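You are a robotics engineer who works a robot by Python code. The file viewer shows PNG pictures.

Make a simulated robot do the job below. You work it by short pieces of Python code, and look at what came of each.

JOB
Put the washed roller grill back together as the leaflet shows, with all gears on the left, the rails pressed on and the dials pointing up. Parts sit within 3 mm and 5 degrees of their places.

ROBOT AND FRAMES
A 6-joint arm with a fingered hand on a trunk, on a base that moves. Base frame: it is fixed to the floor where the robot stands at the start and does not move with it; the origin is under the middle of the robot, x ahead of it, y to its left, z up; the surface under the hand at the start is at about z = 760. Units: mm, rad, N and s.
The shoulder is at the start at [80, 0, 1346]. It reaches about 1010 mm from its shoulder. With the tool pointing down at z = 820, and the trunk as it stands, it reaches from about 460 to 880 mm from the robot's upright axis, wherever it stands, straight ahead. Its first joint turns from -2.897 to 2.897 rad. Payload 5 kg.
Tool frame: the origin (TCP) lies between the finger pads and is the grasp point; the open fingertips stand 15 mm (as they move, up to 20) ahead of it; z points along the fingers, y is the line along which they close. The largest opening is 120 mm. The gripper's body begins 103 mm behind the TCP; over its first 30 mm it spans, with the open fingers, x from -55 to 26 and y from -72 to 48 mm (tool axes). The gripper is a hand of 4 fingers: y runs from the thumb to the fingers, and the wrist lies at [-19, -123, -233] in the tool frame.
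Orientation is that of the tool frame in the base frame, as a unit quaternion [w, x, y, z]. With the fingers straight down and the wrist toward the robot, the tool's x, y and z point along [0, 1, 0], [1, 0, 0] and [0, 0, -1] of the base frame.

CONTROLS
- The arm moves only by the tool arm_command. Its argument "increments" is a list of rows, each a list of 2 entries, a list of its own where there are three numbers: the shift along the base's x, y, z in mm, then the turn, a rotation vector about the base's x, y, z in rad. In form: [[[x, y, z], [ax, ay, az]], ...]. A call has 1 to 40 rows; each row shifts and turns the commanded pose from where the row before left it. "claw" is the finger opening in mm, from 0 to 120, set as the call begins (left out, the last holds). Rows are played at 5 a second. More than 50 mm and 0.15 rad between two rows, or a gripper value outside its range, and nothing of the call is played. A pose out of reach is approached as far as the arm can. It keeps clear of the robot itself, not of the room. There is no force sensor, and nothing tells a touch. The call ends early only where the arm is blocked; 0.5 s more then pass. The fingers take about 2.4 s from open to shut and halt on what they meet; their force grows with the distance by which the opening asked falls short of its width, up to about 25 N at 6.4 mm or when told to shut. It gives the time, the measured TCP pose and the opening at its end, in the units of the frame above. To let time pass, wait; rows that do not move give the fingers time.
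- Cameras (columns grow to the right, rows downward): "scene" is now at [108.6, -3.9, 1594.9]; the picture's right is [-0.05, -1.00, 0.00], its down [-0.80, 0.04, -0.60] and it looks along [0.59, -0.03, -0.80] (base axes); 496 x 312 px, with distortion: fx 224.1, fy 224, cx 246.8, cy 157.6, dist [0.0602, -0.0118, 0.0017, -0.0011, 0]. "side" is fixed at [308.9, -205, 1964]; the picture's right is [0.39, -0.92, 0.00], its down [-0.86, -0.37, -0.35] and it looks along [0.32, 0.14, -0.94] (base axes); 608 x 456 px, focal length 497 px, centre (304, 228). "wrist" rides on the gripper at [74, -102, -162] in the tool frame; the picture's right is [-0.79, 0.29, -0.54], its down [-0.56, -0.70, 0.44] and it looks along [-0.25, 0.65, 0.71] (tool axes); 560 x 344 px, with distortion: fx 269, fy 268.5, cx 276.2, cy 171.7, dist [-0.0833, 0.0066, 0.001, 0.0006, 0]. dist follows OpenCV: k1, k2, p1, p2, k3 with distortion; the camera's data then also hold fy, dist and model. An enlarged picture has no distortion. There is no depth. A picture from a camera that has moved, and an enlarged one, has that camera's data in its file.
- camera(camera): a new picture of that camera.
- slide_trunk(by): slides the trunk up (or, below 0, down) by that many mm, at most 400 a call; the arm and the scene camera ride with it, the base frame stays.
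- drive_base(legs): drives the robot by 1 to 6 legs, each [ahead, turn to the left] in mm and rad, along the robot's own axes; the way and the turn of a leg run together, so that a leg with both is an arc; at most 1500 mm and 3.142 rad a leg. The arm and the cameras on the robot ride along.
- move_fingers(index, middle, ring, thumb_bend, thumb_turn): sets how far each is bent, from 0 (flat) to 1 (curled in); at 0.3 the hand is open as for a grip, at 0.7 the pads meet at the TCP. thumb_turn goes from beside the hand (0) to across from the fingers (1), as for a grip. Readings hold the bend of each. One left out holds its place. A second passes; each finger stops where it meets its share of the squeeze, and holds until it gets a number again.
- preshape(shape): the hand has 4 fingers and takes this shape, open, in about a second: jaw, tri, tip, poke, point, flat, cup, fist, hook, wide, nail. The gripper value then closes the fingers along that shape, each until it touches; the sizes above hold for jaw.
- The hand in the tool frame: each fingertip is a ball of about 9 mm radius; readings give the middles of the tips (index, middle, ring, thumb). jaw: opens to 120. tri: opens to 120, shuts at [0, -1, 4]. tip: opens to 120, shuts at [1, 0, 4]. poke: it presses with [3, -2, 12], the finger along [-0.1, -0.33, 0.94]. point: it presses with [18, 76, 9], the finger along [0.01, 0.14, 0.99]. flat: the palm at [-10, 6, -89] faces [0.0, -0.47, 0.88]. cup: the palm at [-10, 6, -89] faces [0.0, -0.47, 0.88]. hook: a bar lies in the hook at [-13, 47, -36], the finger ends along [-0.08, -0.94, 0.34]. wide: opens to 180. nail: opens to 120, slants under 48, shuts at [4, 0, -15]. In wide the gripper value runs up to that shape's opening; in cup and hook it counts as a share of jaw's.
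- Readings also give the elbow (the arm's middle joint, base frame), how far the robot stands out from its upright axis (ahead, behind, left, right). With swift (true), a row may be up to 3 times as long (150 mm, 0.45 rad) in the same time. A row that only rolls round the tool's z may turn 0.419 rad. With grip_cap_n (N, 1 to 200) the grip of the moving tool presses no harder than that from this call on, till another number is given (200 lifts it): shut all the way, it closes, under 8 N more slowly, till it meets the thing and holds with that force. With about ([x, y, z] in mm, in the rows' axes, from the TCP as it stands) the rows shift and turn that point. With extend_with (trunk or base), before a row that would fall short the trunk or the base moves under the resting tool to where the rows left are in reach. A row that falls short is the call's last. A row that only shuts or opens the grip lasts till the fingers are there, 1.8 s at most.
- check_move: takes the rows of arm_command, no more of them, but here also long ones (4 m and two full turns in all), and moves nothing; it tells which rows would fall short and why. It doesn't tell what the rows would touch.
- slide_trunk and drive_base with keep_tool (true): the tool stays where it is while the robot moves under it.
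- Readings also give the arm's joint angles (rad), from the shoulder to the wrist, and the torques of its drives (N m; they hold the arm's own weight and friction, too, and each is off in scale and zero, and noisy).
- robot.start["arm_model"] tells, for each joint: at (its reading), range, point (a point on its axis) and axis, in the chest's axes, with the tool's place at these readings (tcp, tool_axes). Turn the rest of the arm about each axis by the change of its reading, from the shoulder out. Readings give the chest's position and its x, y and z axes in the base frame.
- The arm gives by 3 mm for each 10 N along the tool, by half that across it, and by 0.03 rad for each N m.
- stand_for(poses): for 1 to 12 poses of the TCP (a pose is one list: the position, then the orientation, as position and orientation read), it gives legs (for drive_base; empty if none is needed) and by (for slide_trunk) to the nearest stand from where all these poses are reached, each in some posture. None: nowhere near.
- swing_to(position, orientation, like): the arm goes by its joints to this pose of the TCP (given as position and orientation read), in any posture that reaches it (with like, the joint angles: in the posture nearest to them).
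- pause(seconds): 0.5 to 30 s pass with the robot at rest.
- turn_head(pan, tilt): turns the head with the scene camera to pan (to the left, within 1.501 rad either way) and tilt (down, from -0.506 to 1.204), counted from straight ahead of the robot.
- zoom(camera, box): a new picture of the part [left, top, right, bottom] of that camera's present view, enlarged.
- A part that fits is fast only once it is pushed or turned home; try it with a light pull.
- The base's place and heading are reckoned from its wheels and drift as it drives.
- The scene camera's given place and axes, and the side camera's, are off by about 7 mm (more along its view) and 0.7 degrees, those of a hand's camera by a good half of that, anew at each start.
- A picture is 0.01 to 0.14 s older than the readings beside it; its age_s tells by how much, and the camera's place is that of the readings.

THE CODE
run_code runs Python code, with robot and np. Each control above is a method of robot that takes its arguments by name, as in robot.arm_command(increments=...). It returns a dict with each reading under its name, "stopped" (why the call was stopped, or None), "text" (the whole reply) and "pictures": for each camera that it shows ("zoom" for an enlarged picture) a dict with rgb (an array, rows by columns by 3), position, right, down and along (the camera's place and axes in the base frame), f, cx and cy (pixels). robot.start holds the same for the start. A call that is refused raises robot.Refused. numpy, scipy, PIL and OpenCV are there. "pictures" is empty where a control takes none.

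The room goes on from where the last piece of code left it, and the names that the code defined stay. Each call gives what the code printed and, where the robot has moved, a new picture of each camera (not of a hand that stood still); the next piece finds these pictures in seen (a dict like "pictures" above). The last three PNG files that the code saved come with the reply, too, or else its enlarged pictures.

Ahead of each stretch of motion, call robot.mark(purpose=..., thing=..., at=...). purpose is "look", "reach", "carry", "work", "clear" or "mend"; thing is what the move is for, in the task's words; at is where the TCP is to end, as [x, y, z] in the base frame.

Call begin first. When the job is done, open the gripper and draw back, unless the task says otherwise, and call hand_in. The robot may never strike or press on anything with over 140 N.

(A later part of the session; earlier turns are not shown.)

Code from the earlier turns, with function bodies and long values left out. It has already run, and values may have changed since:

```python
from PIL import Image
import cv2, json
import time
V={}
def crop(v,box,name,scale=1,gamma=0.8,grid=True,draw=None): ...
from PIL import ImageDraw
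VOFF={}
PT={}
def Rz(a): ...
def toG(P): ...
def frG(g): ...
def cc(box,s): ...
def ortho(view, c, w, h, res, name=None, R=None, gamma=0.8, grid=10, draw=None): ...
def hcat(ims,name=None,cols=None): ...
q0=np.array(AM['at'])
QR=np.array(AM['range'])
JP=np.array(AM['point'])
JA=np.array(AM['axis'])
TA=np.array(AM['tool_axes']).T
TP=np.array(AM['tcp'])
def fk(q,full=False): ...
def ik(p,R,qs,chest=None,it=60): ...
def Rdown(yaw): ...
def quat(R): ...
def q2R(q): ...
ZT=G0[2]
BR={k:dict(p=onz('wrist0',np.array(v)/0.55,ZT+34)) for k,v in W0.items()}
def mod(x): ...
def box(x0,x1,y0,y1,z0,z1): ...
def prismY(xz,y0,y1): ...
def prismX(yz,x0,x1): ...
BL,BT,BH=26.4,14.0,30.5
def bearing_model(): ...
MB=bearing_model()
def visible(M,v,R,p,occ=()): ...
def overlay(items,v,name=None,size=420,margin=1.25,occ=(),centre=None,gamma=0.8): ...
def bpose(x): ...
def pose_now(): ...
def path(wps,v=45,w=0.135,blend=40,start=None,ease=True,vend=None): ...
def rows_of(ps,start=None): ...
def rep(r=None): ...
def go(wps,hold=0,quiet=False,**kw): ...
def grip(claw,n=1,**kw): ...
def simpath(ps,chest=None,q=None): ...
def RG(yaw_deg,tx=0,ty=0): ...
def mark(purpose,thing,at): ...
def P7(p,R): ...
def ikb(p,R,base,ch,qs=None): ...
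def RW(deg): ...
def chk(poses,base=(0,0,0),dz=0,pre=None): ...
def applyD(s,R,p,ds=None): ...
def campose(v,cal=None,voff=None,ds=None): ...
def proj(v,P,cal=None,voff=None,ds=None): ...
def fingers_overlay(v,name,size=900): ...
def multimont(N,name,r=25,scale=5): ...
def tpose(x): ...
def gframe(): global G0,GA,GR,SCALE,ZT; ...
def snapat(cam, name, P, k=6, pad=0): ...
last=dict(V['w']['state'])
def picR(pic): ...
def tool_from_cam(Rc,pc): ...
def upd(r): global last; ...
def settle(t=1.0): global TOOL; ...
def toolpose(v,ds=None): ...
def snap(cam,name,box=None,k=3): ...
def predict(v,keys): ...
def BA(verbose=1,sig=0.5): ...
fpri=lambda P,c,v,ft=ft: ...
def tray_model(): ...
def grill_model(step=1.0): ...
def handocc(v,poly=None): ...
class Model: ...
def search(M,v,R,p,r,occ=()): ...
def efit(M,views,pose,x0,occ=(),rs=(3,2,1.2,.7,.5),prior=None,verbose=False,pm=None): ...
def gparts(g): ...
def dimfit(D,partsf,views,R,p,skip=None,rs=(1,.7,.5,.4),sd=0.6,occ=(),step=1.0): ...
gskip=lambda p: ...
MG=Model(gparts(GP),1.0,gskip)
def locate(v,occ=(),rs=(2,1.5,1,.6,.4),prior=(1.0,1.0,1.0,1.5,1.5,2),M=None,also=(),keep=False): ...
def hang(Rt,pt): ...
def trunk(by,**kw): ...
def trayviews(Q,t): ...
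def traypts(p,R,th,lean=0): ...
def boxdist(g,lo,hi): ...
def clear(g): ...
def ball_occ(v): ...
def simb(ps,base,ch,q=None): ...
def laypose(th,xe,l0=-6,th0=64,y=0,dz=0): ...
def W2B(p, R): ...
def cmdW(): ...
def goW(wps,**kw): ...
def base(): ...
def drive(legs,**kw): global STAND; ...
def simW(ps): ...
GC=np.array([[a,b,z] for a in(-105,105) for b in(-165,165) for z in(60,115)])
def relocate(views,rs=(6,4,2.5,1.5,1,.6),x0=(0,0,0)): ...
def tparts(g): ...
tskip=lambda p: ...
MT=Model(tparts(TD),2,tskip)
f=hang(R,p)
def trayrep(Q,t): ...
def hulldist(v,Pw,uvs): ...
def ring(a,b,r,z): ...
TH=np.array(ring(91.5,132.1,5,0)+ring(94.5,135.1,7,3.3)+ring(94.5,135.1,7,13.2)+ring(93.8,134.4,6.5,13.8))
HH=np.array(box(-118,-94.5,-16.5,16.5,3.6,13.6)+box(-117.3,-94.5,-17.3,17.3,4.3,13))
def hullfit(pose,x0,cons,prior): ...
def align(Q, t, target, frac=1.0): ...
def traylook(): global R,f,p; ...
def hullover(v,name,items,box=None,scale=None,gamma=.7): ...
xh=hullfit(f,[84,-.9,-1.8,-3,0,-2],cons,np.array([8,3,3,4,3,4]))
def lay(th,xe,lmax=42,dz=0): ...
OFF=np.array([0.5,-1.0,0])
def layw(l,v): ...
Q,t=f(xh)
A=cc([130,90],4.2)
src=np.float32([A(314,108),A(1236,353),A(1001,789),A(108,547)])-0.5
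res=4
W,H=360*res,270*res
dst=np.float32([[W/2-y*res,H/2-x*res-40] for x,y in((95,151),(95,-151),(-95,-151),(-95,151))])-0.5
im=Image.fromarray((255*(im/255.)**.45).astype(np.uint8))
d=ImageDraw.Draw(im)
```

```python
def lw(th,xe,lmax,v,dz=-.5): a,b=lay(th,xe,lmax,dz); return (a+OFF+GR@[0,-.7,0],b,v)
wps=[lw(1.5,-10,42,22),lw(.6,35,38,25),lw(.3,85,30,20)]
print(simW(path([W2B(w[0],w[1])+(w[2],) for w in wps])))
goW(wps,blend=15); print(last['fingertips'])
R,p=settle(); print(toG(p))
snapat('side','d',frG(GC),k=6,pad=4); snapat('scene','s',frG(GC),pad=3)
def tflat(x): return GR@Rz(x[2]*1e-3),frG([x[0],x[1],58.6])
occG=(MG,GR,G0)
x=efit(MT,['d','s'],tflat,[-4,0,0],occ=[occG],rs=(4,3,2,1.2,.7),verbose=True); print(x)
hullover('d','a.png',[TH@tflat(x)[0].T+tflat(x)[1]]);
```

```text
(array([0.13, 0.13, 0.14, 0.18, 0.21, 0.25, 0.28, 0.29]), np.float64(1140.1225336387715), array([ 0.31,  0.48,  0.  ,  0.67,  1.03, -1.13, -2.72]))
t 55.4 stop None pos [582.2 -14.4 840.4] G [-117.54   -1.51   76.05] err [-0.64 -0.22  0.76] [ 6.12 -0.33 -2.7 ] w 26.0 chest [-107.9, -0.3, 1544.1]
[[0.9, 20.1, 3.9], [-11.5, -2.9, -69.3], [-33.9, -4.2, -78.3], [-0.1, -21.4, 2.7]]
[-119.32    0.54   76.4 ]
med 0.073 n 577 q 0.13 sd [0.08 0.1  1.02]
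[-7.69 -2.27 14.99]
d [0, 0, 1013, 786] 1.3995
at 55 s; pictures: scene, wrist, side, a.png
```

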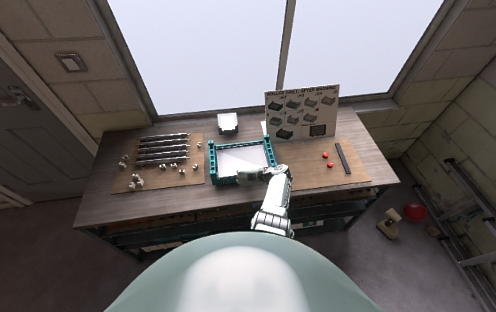

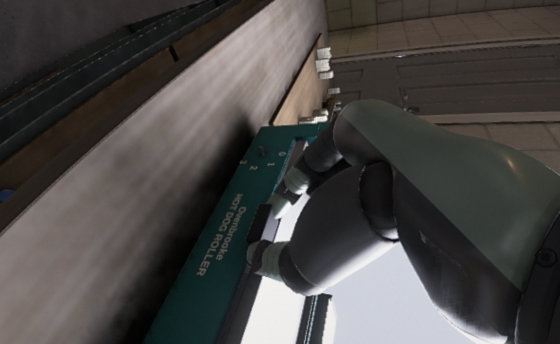

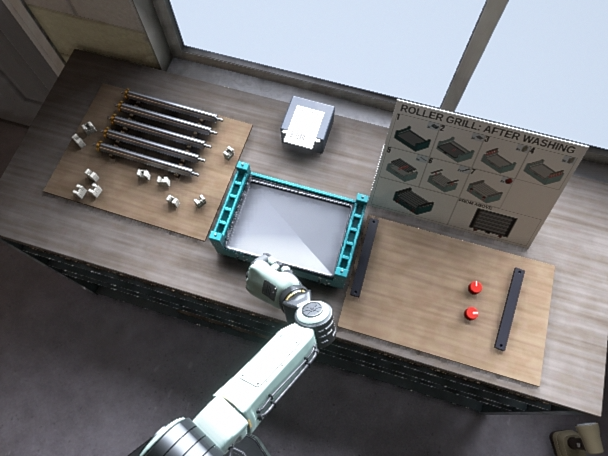

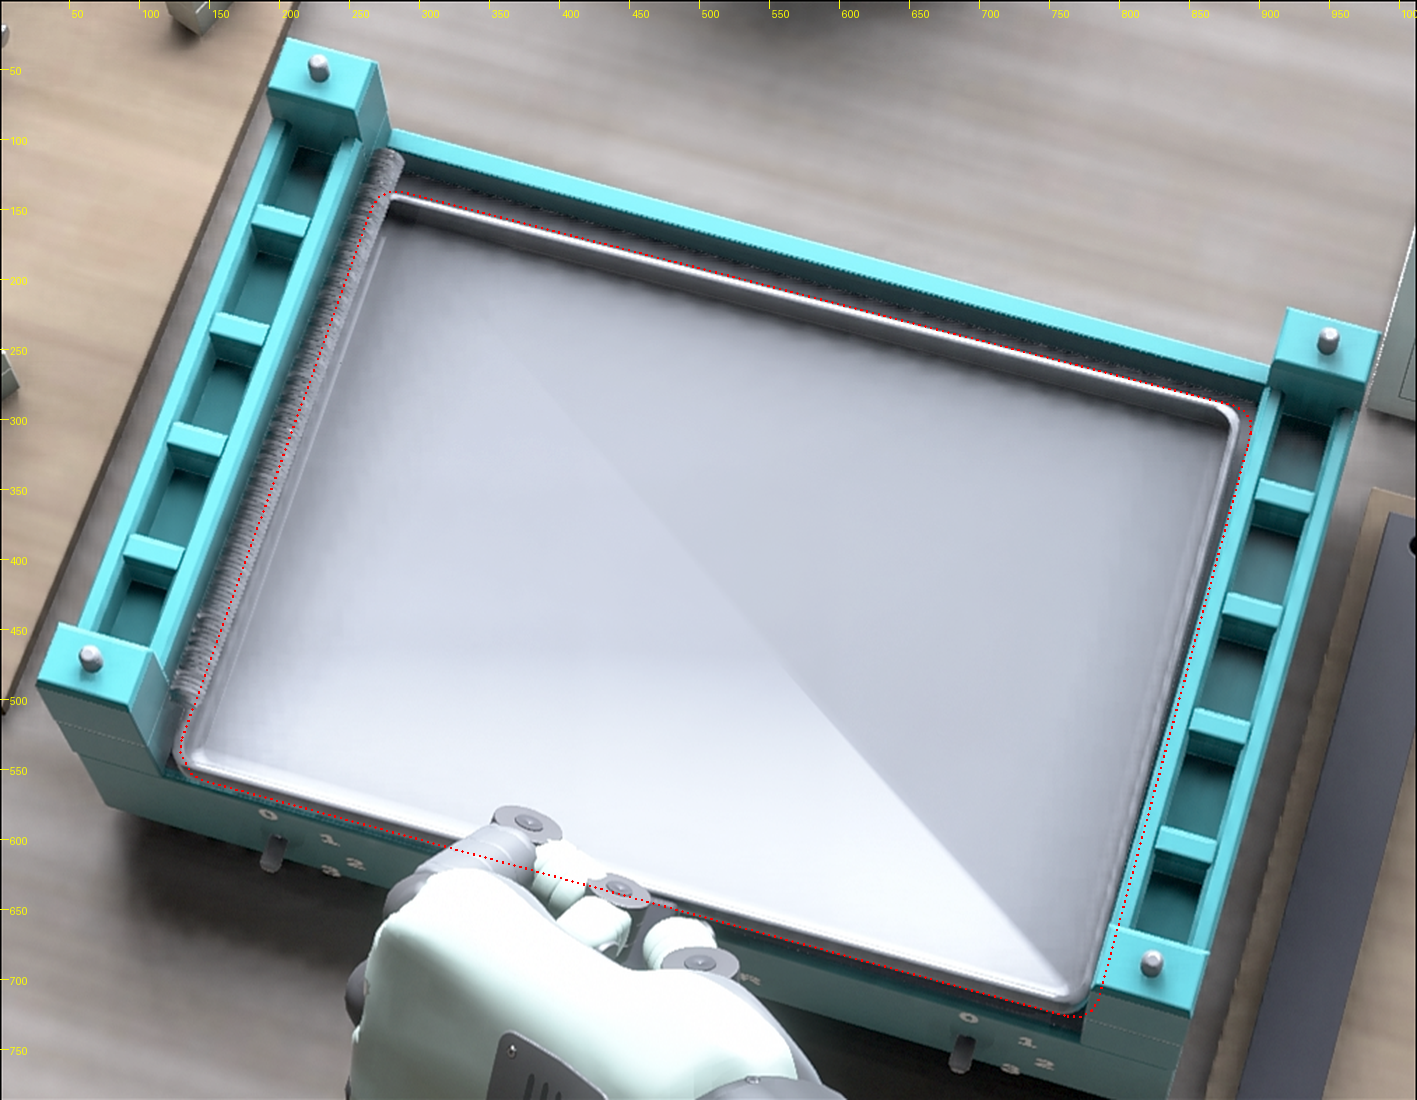

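```python
import inspect
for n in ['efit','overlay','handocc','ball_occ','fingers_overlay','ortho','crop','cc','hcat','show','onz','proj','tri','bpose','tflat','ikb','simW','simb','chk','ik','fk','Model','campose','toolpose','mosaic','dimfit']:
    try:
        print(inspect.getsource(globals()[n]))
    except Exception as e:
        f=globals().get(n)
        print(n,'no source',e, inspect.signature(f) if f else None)
print(cmdW(), toG(cmdW()[0]))
print(toG(lw(.2,96.5,30,5)[0]))
print(last['text'])
```

```text
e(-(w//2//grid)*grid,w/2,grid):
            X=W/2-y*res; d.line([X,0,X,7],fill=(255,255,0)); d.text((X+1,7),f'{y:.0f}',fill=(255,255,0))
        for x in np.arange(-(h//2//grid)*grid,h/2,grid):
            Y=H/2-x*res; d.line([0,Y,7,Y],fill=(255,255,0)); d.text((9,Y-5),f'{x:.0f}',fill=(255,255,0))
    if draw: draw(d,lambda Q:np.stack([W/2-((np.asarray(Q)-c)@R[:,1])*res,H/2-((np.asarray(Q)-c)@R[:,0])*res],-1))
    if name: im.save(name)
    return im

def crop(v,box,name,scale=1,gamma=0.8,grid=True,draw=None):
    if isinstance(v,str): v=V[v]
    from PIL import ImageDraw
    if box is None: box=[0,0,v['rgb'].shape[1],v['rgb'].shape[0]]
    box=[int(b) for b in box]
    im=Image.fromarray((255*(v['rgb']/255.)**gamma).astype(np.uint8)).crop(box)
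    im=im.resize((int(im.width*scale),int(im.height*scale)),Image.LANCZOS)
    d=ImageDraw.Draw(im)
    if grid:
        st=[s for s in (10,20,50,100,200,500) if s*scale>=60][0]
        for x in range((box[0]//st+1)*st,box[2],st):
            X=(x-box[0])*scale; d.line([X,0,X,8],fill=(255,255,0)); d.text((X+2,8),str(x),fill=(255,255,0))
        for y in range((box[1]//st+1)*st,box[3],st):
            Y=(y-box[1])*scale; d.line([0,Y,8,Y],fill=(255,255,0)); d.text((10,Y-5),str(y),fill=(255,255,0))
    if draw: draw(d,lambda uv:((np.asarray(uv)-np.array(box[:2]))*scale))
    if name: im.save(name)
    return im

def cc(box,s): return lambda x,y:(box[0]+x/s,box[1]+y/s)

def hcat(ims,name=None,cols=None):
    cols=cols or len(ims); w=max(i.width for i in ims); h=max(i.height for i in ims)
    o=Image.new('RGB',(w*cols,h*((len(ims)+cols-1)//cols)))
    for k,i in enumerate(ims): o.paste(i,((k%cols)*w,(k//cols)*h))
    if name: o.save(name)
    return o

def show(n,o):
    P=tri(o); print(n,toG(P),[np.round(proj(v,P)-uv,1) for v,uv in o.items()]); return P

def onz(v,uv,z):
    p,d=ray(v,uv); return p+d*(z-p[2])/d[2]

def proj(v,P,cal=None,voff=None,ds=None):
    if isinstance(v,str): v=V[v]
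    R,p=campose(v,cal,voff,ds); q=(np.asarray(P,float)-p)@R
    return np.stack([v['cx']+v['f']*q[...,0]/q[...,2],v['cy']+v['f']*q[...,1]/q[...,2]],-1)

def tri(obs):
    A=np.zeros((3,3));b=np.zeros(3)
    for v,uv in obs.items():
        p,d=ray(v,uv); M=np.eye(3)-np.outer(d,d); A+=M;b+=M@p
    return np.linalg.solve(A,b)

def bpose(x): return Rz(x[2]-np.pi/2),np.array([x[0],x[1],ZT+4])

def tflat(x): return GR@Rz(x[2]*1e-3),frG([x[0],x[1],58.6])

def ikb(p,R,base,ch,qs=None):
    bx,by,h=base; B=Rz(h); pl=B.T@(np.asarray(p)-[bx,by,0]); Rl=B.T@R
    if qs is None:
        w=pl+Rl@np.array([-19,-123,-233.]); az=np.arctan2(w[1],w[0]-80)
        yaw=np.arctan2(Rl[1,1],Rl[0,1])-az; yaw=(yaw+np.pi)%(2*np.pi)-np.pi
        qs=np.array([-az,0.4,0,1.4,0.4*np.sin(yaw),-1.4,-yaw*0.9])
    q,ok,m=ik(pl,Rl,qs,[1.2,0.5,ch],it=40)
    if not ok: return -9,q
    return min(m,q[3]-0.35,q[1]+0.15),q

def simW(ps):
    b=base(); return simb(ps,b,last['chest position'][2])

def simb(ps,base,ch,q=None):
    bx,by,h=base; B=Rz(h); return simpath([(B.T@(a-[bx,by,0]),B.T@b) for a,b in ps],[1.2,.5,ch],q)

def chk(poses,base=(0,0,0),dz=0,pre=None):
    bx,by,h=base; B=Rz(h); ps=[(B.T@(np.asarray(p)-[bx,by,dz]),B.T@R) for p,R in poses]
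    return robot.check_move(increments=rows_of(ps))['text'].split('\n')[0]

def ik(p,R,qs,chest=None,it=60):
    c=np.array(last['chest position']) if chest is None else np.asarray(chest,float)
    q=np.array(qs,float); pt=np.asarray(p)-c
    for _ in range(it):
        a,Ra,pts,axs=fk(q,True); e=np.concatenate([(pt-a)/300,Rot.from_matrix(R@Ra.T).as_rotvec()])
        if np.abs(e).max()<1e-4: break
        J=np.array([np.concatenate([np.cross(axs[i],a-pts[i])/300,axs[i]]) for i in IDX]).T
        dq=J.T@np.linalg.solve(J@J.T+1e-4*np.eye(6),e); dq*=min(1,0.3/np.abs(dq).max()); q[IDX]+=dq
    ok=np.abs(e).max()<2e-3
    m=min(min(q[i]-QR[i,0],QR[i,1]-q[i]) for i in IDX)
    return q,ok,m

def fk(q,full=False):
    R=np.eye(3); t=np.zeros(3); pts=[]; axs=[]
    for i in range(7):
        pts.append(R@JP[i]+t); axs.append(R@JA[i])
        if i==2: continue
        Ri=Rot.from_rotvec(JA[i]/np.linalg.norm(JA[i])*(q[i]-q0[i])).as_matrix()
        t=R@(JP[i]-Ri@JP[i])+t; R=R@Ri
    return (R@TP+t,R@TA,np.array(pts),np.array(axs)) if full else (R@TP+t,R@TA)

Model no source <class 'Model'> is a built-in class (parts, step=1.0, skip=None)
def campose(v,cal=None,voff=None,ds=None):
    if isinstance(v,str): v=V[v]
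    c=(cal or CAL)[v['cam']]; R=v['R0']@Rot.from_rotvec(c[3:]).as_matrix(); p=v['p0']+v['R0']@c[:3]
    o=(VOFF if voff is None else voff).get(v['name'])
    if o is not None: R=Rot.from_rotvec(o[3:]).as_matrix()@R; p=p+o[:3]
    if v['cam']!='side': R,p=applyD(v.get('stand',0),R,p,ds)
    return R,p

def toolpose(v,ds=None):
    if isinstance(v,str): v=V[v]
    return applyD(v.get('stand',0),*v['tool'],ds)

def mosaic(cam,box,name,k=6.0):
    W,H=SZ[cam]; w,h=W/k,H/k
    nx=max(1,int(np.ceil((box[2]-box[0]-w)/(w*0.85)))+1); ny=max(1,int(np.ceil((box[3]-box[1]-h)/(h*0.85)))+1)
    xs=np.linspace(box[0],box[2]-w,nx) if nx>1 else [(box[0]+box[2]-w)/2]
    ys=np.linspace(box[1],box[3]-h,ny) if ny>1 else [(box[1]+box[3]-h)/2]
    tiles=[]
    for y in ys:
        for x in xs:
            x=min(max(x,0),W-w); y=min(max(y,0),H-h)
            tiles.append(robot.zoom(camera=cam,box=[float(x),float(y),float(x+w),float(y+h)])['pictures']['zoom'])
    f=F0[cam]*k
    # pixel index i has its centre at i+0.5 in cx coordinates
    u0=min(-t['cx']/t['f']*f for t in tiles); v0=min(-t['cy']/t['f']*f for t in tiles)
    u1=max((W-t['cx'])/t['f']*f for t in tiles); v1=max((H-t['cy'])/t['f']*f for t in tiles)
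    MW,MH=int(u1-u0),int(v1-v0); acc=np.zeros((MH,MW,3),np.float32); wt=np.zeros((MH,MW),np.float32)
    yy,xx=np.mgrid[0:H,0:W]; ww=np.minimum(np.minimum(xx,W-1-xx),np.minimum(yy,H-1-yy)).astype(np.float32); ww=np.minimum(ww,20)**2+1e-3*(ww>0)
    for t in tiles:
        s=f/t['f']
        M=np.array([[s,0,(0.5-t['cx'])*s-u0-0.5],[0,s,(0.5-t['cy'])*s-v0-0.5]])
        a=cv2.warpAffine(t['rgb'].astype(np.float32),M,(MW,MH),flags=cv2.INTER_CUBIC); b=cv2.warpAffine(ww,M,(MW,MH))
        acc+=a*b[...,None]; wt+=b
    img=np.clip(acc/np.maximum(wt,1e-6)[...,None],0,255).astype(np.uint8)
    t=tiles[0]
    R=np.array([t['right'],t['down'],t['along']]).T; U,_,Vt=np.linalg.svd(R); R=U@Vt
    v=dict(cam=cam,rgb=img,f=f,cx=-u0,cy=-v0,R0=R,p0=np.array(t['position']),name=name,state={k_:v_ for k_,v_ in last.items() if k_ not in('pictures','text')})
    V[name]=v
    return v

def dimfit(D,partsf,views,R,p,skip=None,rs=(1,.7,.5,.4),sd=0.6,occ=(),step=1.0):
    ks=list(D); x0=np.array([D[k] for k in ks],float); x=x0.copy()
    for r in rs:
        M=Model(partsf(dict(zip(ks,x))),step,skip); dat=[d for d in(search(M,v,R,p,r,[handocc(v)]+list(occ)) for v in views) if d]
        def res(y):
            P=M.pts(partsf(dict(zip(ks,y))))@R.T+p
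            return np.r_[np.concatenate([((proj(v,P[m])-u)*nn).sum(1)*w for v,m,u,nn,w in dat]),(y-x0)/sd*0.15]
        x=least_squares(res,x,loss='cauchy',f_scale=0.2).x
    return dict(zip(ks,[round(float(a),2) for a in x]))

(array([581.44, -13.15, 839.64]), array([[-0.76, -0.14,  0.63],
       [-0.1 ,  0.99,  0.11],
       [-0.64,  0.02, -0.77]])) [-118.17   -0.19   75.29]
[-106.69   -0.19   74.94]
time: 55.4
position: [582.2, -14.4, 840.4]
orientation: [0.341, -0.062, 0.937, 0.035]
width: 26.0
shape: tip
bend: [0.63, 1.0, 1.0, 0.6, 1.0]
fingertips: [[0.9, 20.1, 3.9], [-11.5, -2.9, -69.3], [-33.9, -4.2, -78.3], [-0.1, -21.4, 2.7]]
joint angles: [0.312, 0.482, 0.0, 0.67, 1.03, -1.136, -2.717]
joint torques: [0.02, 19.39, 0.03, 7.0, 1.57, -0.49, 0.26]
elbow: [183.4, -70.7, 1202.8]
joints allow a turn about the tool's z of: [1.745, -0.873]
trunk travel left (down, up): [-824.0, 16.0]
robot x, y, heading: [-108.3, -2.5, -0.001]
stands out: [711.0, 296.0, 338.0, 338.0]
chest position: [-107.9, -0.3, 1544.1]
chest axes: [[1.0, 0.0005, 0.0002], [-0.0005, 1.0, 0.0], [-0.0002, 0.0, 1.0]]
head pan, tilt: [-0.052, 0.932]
at 55 s; pictures: none, as the robot has not moved
```

```python
w_=lw(.2,97.5,30,5)
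mark('work','tray',w_[0])
print(last['joint torques'])
goW([w_])
print(last['joint torques'])
R_,p_=settle(); print(toG(p_))
snapat('wrist','w',GC,2,5); locate('w')
snapat('side','d',GC,4,5); snapat('scene','s',GC,4,5)
locate('s'); locate('d')
for vs in (['w'],['s','d'],['w','s','d']):
    x=efit(MT,vs,tflat,[2,0,0],occ=[handocc,lambda P,c: MG.hidden((P-G0)@GR,(c-G0)@GR)] if False else [handocc],rs=(3,2,1.2,.7,.5),verbose=True); print(vs,x)
hcat([overlay([(MT,*tflat(x))],v,size=700,occ=[handocc(v)]) for v in ('w','s','d')],'a.png',2)
```

```text
[0.02, 19.39, 0.03, 7.0, 1.57, -0.49, 0.26]
t 56.7 stop None pos [593.6 -12.3 839.5] G [-105.98   -0.63   75.15] err [-1.64  0.57  0.21] [ 4.85  0.29 -5.38] w 26.1 chest [-107.7, -0.3, 1544.1]
[-0.41, 23.24, 0.36, 7.8, 2.0, 0.23, 0.09]
[-106.53    1.23   74.41]
Traceback (most recent call last):
  File "code81", line 7, in <module>
    snapat('wrist','w',GC,2,5); locate('w')
                                ~~~~~~^^^^^
  File "code50", line 88, in locate
    x=efit(M or MG,[v],pose,np.zeros(6),occ=list(occ)+[handocc],rs=rs,prior=prior,verbose=True)
  File "code50", line 54, in efit
    s=least_squares(res,x,x_scale='jac'); x=s.x
  File "code50", line 51, in res
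    R,p=pose(y); e=np.concatenate([((proj(v,M.P[m]@R.T+p)-u)*nn).sum(1)*w for v,m,u,nn,w in dat])
                   ~~~~~~~~~~~~~~^^^^^^^^^^^^^^^^^^^^^^^^^^^^^^^^^^^^^^^^^^^^^^^^^^^^^^^^^^^^^^^^
ValueError: need at least one array to concatenate
at 57 s; pictures: scene, wrist, side, 474_zoom.png, 475_zoom.png, 476_zoom.png
```

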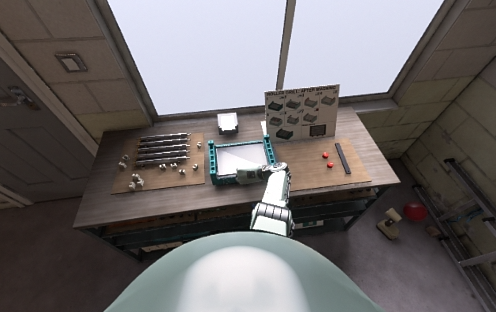

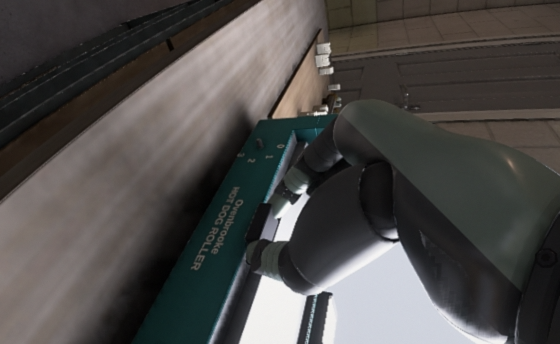

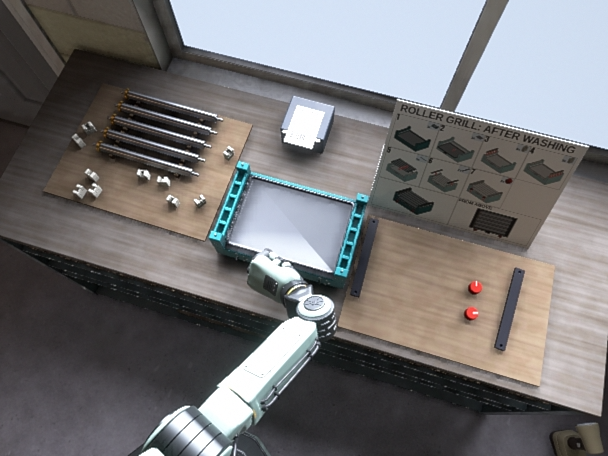

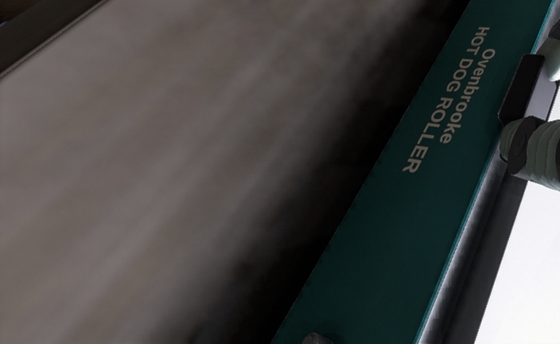

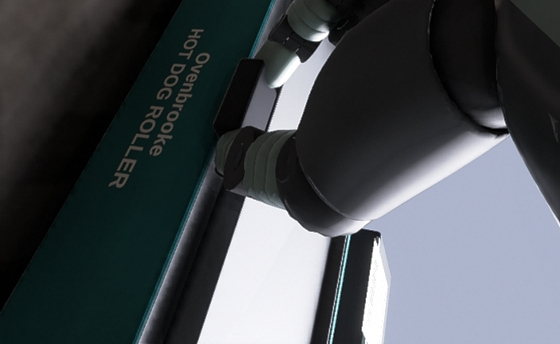

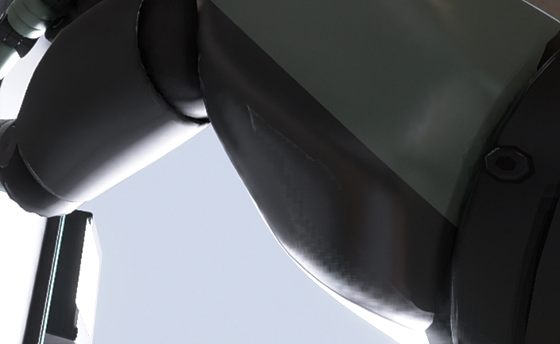

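```python
snapat('side','d',GC,6,3); snapat('scene','s',GC,6,3)
locate('s'); locate('d')
for vs in (['s'],['d'],['s','d']):
    x=efit(MT,vs,tflat,[2,0,0],rs=(2,1.2,.7,.5),verbose=True); print(vs,x)
hcat([overlay([(MT,*tflat(x)),(MG,GR,G0)],v,size=900,margin=1.0) for v in ('s','d')],'a.png',2)
ortho('d',frG([0,0,76]),400,280,3.5,'b.png',R=GR)
```

```text
Traceback (most recent call last):
  File "code82", line 2, in <module>
    locate('s'); locate('d')
    ~~~~~~^^^^^
  File "code50", line 88, in locate
    x=efit(M or MG,[v],pose,np.zeros(6),occ=list(occ)+[handocc],rs=rs,prior=prior,verbose=True)
  File "code50", line 54, in efit
    s=least_squares(res,x,x_scale='jac'); x=s.x
  File "code50", line 51, in res
    R,p=pose(y); e=np.concatenate([((proj(v,M.P[m]@R.T+p)-u)*nn).sum(1)*w for v,m,u,nn,w in dat])
                   ~~~~~~~~~~~~~~^^^^^^^^^^^^^^^^^^^^^^^^^^^^^^^^^^^^^^^^^^^^^^^^^^^^^^^^^^^^^^^^
ValueError: need at least one array to concatenate
at 57 s; pictures: 479_zoom.png, 480_zoom.png, 482_zoom.png
```

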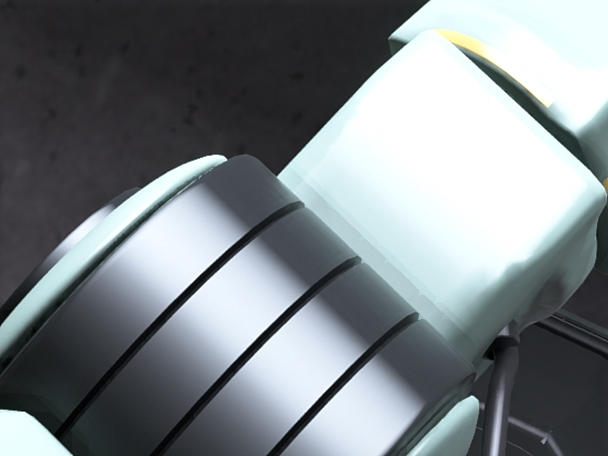

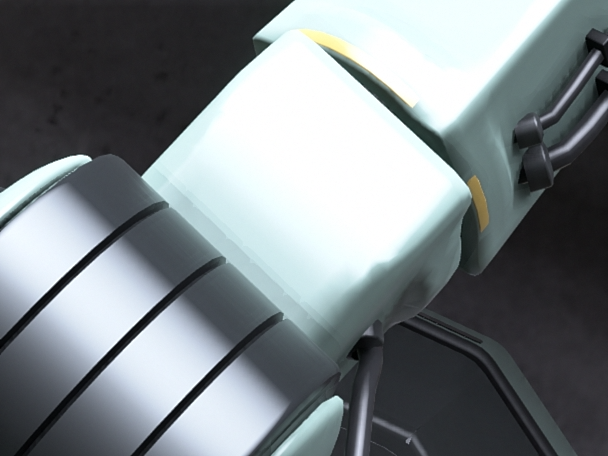

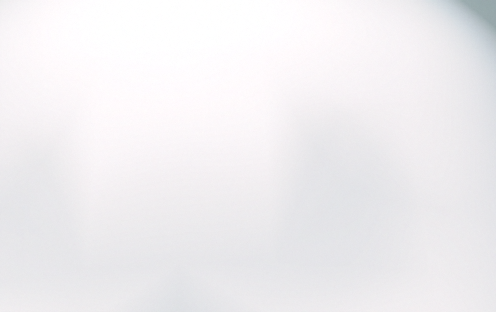

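```python
print(GC)
GCW=np.array([frG(g) for g in GC])
snapat('side','d',GCW,6,3); snapat('scene','s',GCW,6,3)
locate('s'); locate('d')
for vs in (['s'],['d'],['s','d']):
    x=efit(MT,vs,tflat,[2,0,0],rs=(2,1.2,.7,.5),verbose=True); print(vs,x)
hcat([overlay([(MT,*tflat(x)),(MG,GR,G0)],v,size=900,margin=1.0) for v in ('s','d')],'a.png',2)
ortho('d',frG([0,0,76]),400,280,3.5,'b.png',R=GR)
```

```text
[[-105 -165   60]
 [-105 -165  115]
 [-105  165   60]
 [-105  165  115]
 [ 105 -165   60]
 [ 105 -165  115]
 [ 105  165   60]
 [ 105  165  115]]
med 0.067 n 1133 q 0.18 sd [0.76 0.86 0.71 0.83 0.74 0.84]
s voff [ 0.26 -0.04 -0.25 -0.07 -0.06  0.11]
med 0.041 n 1593 q 0.28 sd [0.82 0.83 0.53 0.71 0.73 0.6 ]
d voff [-0.02 -0.1   0.18 -0.06 -0.1   0.31]
med 0.058 n 507 q 0.21 sd [0.13 0.15 1.53]
['s'] [1.8  0.22 0.97]
med 0.031 n 335 q 0.15 sd [0.07 0.08 0.85]
['d'] [ 2.49 -1.13 -0.07]
med 0.058 n 716 q 0.13 sd [0.1  0.11 1.14]
['s', 'd'] [ 2.4  -0.47  1.17]
at 57 s; pictures: a.png, b.png
```

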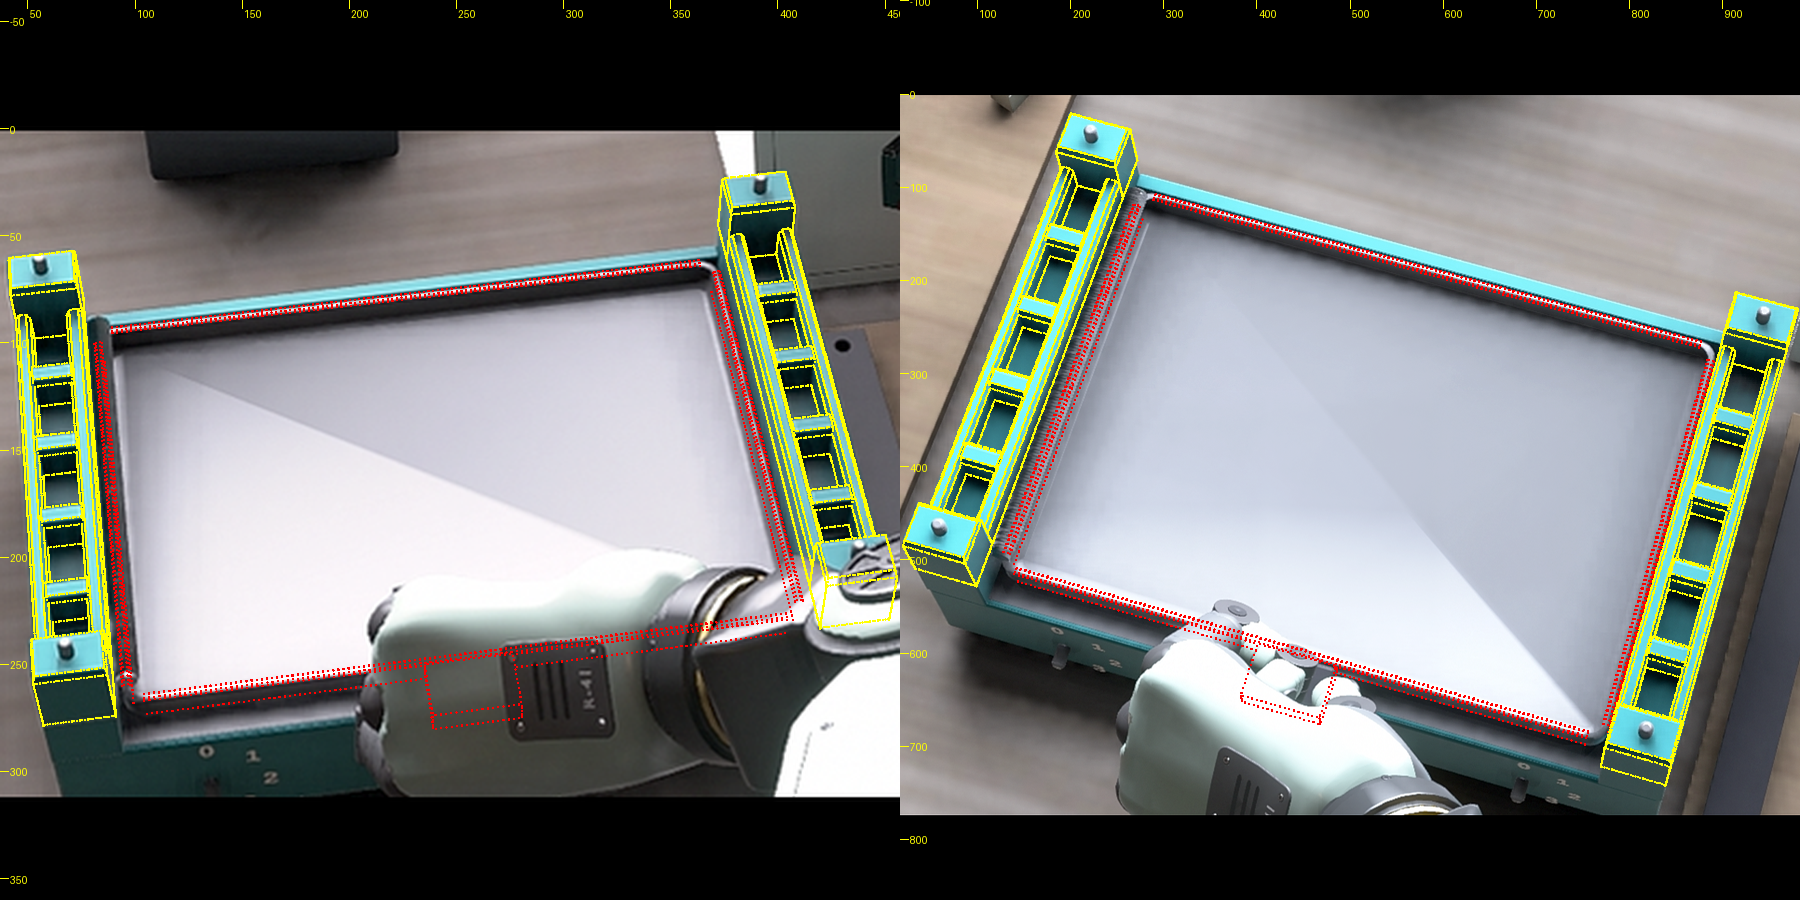

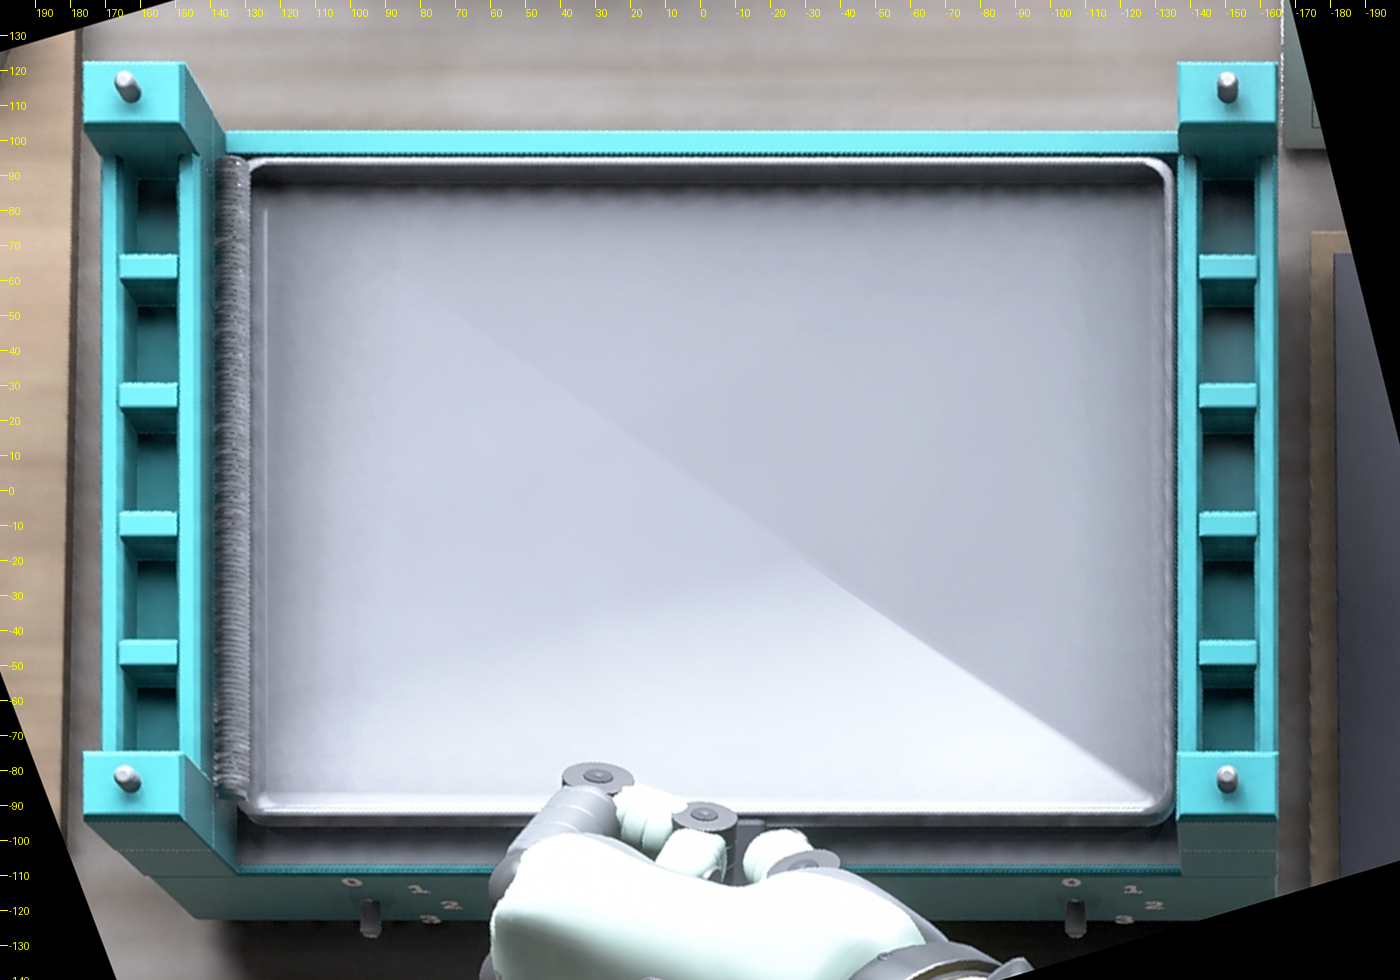

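```python
print({k:np.round(b['x'],2).tolist() for k,b in BR.items()}); print({k:b['vs'] for k,b in BR.items()})
print(BL,BT,BH)
print(MB.P.min(0),MB.P.max(0))
BP=np.array([[b['x'][0],b['x'][1],z] for b in BR.values() for z in (ZT,ZT+35)])
snapat('side','dB',np.r_[BP,GCW[[2,3,6,7]]],6,10); snapat('scene','sB',np.r_[BP,GCW[[2,3,6,7]]],6,8)
VOFF['sB']=VOFF['s'].copy(); VOFF['dB']=VOFF['d'].copy()
crop('dB',None,'a.png',1.2); crop('sB',None,'b.png',2)
```

```text
{'b1': [766.24, 631.42, -2.13], 'b2': [720.64, 636.42, -0.35], 'b3': [643.78, 547.05, -0.17], 'b4': [589.75, 551.3, 1.59], 'b5': [608.27, 515.02, 1.51], 'b6': [697.6, 420.03, -2.87], 'b7': [699.95, 362.65, 0.35], 'b8': [660.55, 311.31, 3.04], 'b9': [686.61, 247.34, 1.05], 'b10': [843.34, 239.94, -1.81]}
{'b1': ['wrist0', 'scene0'], 'b2': ['wrist0', 'side0'], 'b3': ['wrist0', 'side0'], 'b4': ['wrist0', 'side0'], 'b5': ['wrist0', 'side0'], 'b6': ['wrist0', 'side0', 'scene0'], 'b7': ['wrist0', 'side0', 'scene0'], 'b8': ['wrist0', 'side0', 'scene0'], 'b9': ['side0', 'scene0'], 'b10': ['side0', 'scene0']}
26.4 14.0 30.5
[-13.2  -7.    0. ] [13.2  7.  30.5]
at 57 s; pictures: a.png, b.png
```

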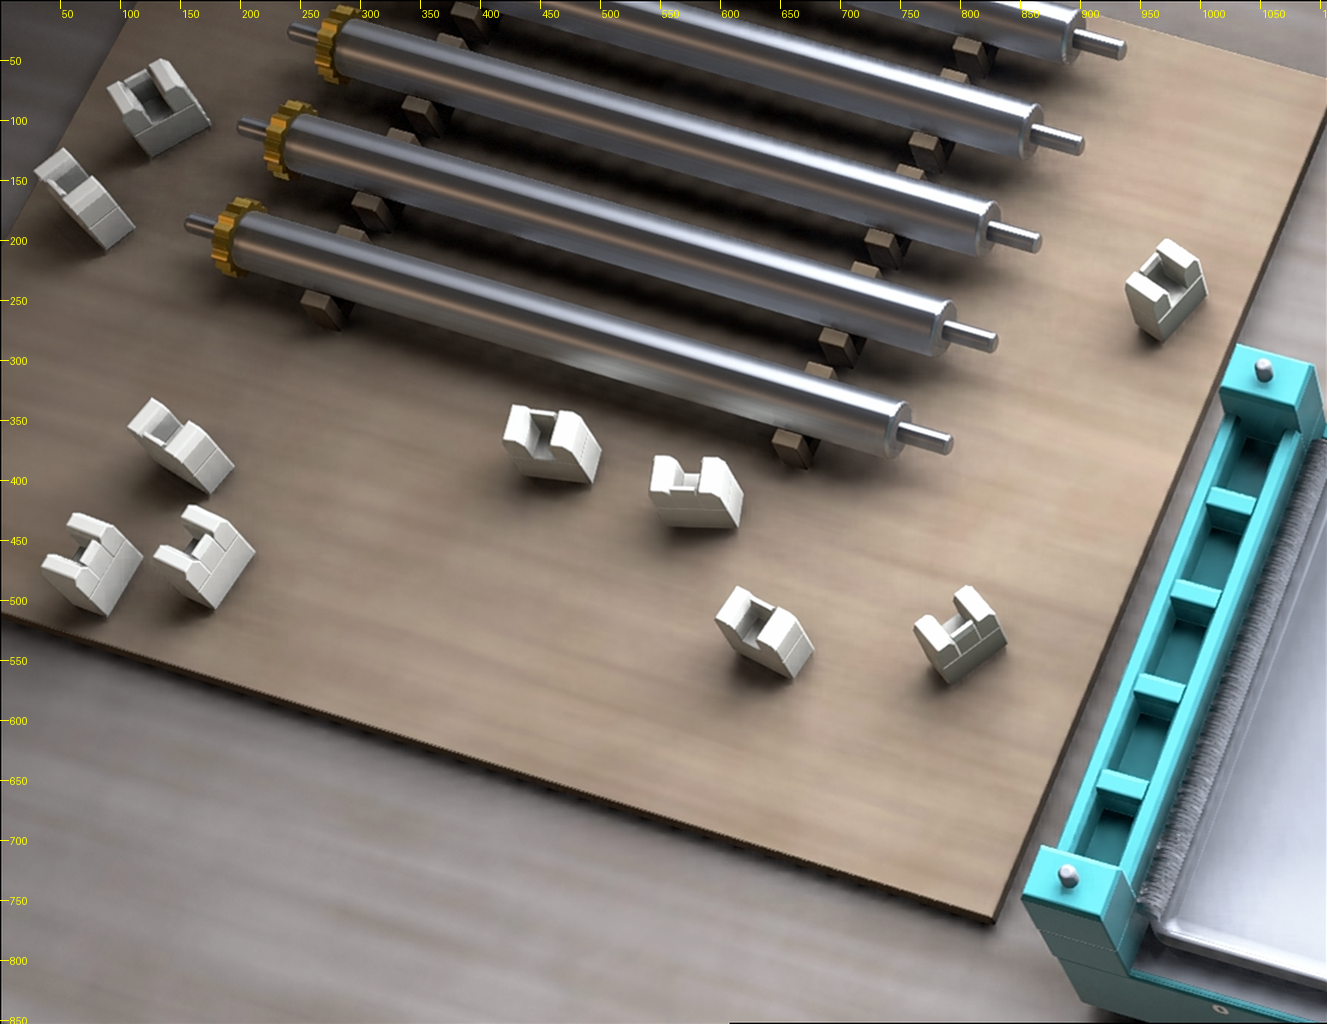

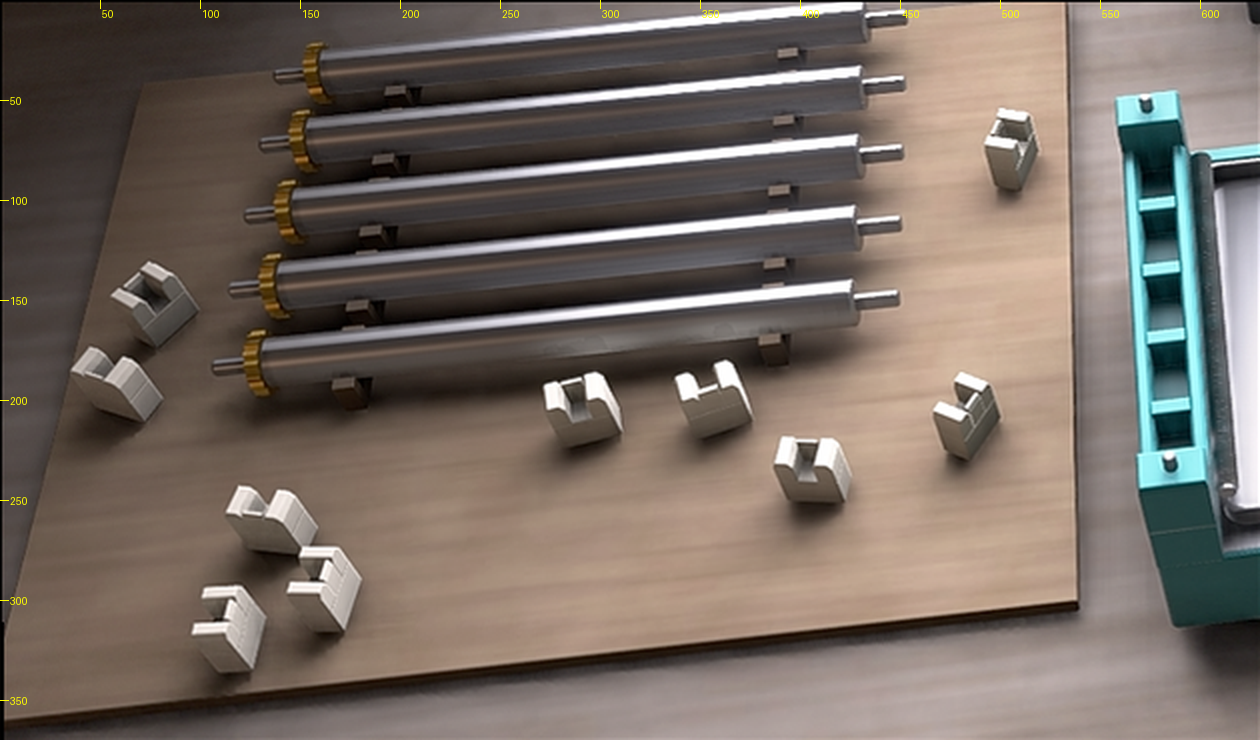

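```python
def bparts(D):
    l=D['L']/2;t=D['T']/2;H=D['H'];s=D['s'];c=D['c'];cz=D['cz'];b=D['b'];w=D['w']
    pr=[(s,b),(l,b),(l,H-cz),(l-c,H),(s+c,H),(s,H-cz)]
    return [box(-l,l,-t,t,0,b),prismY(pr,-t,t),prismY([(-x,z) for x,z in pr],-t,t),prismX([(-t,b),(-t+w,b),(-t+w,H-3),(-t+w-1,H),(-t+1,H),(-t,H-3)],-s,s)]
BD=dict(L=26.1,T=14.,H=30.2,s=4.5,c=1.9,cz=3.5,b=16,w=3)
MB=Model(bparts(BD),0.7)
BX={}
t0=time.time()
for k,b in BR.items():
    best=None
    for dx in(-6,-3,0):
        for dy in(-5,-2,1):
            x=efit(MB,['dB','sB'],bpose,np.array(b['x'])+[dx,dy,0],rs=(2.5,1.5,.8,.5))
            if best is None or efit.q>best[0]: best=(efit.q,x)
    BX[k]=best[1]
    xs=[efit(MB,[v],bpose,best[1],rs=(1,.7,.5)) for v in('dB','sB')]
    print(k,round(best[0],2),best[1][:2],np.degrees(best[1][2]).round(1),'shift',best[1][:2]-b['x'][:2],[np.r_[(x-best[1])[:2],np.degrees((x-best[1])[2])] for x in xs])
print(time.time()-t0)
hcat([overlay([(MB,*bpose(BX[k]))],v,size=300) for v in('dB','sB') for k in BX],'a.png',5)
```

```text
b1 0.26 [759.47 629.48] -121.6 shift [-6.77 -1.94] [array([0.08, 0.35, 0.02]), array([ 0.12, -0.11, -1.39])]
b2 0.23 [715.55 635.85] -21.0 shift [-5.09 -0.56] [array([-0.14,  0.29, -0.1 ]), array([-0.04, -0.28,  0.31])]
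b3 0.26 [639.08 547.16] -8.7 shift [-4.69  0.11] [array([-0.11, -0.07, -0.05]), array([ 0.33,  0.2 , -0.11])]
b4 0.25 [585.83 552.07] 92.5 shift [-3.92  0.76] [array([-0.02,  0.29, -1.02]), array([ 0.13, -0.21, -0.26])]
b5 0.26 [603.98 515.94] 86.5 shift [-4.29  0.92] [array([-0.02,  0.46,  0.3 ]), array([ 0.33, -0.11,  0.48])]
b6 0.23 [692.24 421.98] -165.0 shift [-5.36  1.95] [array([0.01, 0.13, 0.06]), array([ 0.16, -0.33, -0.34])]
b7 0.21 [695.05 363.12] 20.0 shift [-4.9   0.48] [array([-0.06,  0.02,  0.48]), array([ 0.1 , -0.02, -1.97])]
b8 0.25 [655.71 314.29] 175.5 shift [-4.85  2.97] [array([ 0.02,  0.08, -0.  ]), array([ 0.14, -0.41, -0.15])]
b9 0.23 [681.67 248.44] 60.1 shift [-4.94  1.1 ] [array([ 0.02,  0.04, -0.09]), array([ 0.2 ,  0.04, -0.5 ])]
b10 0.23 [837.3  241.41] -103.3 shift [-6.05  1.47] [array([ 0.14,  0.12, -0.44]), array([-0.15, -0.1 ,  0.59])]
38.98715138435364
at 57 s; pictures: a.png
```

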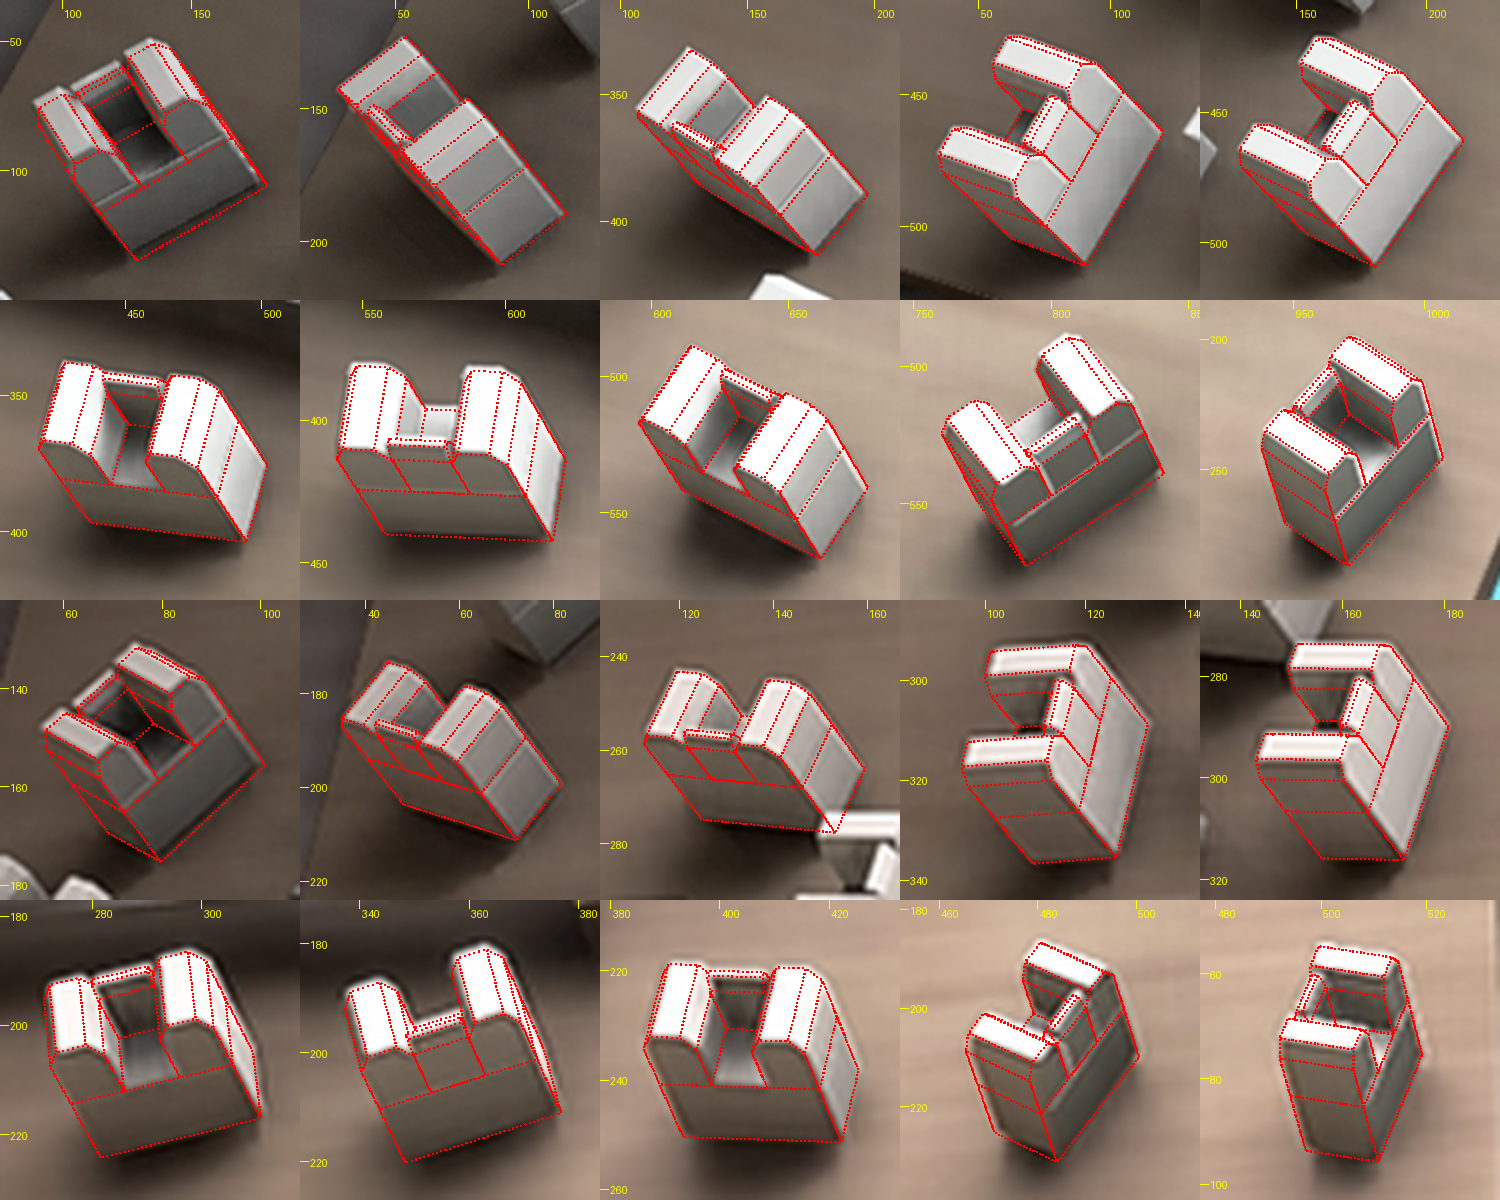

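```python
print(JP,JA,QR,q0,TP,TA,sep='\n')
for k in ['aL1','aR1','aR3','aR5','aL5']: print(k,PT[k],toG(PT[k]))
for k in BX: print(k,toG(np.r_[BX[k][:2],ZT])[:2],np.degrees(BX[k][2]-GA).round(1))
```

```text
[[  79.9   -0.2  105.1]
 [  79.9   -0.2    0.1]
 [ 134.3   61.6  -90.1]
 [ 280.2  227.4 -274.4]
 [ 346.1  302.3 -216.5]
 [ 444.9  414.6  -40.2]
 [ 487.   414.6  -96.1]]
[[ 0.    0.   -1.  ]
 [ 0.75 -0.66  0.  ]
 [ 0.    0.    0.  ]
 [ 0.75 -0.66  0.  ]
 [ 0.43  0.49  0.76]
 [ 0.41 -0.85  0.31]
 [ 0.6   0.   -0.8 ]]
[[-2.86  2.86]
 [-1.15  2.16]
 [ 0.    0.  ]
 [ 0.03  2.57]
 [-2.86  2.86]
 [-2.01  2.01]
 [-3.    3.  ]]
[-0.85  0.74  0.    1.7  -0.5  -1.93  0.55]
[ 567.9  434.  -273.2]
[[ 0.  1.  0.]
 [ 1.  0.  0.]
 [ 0.  0. -1.]]
aL1 [719.63 590.87 788.67] [ 82.93 585.9   24.32]
aR1 [746.37 284.54 788.47] [ 77.23 278.45  24.12]
aR3 [834.23 292.29 788.44] [165.41 276.9   24.09]
aR5 [921.83 299.66 788.51] [253.31 274.99  24.16]
aL5 [895.02 606.15 788.57] [258.96 582.6   24.22]
b1 [126.62 620.1 ] -127.6
b2 [ 83.62 631.06] -27.0
b3 [ -1.77 550.92] -14.7
b4 [-54.21 561.42] 86.5
b5 [-39.97 523.58] 80.4
b6 [ 37.89 420.84] -171.1
b7 [ 34.48 362.01] 13.9
b8 [ -9.79 317.6 ] 169.4
b9 [  9.08 249.38] 54.1
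b10 [163.11 225.98] -109.4
at 57 s; pictures: none, as the robot has not moved
```

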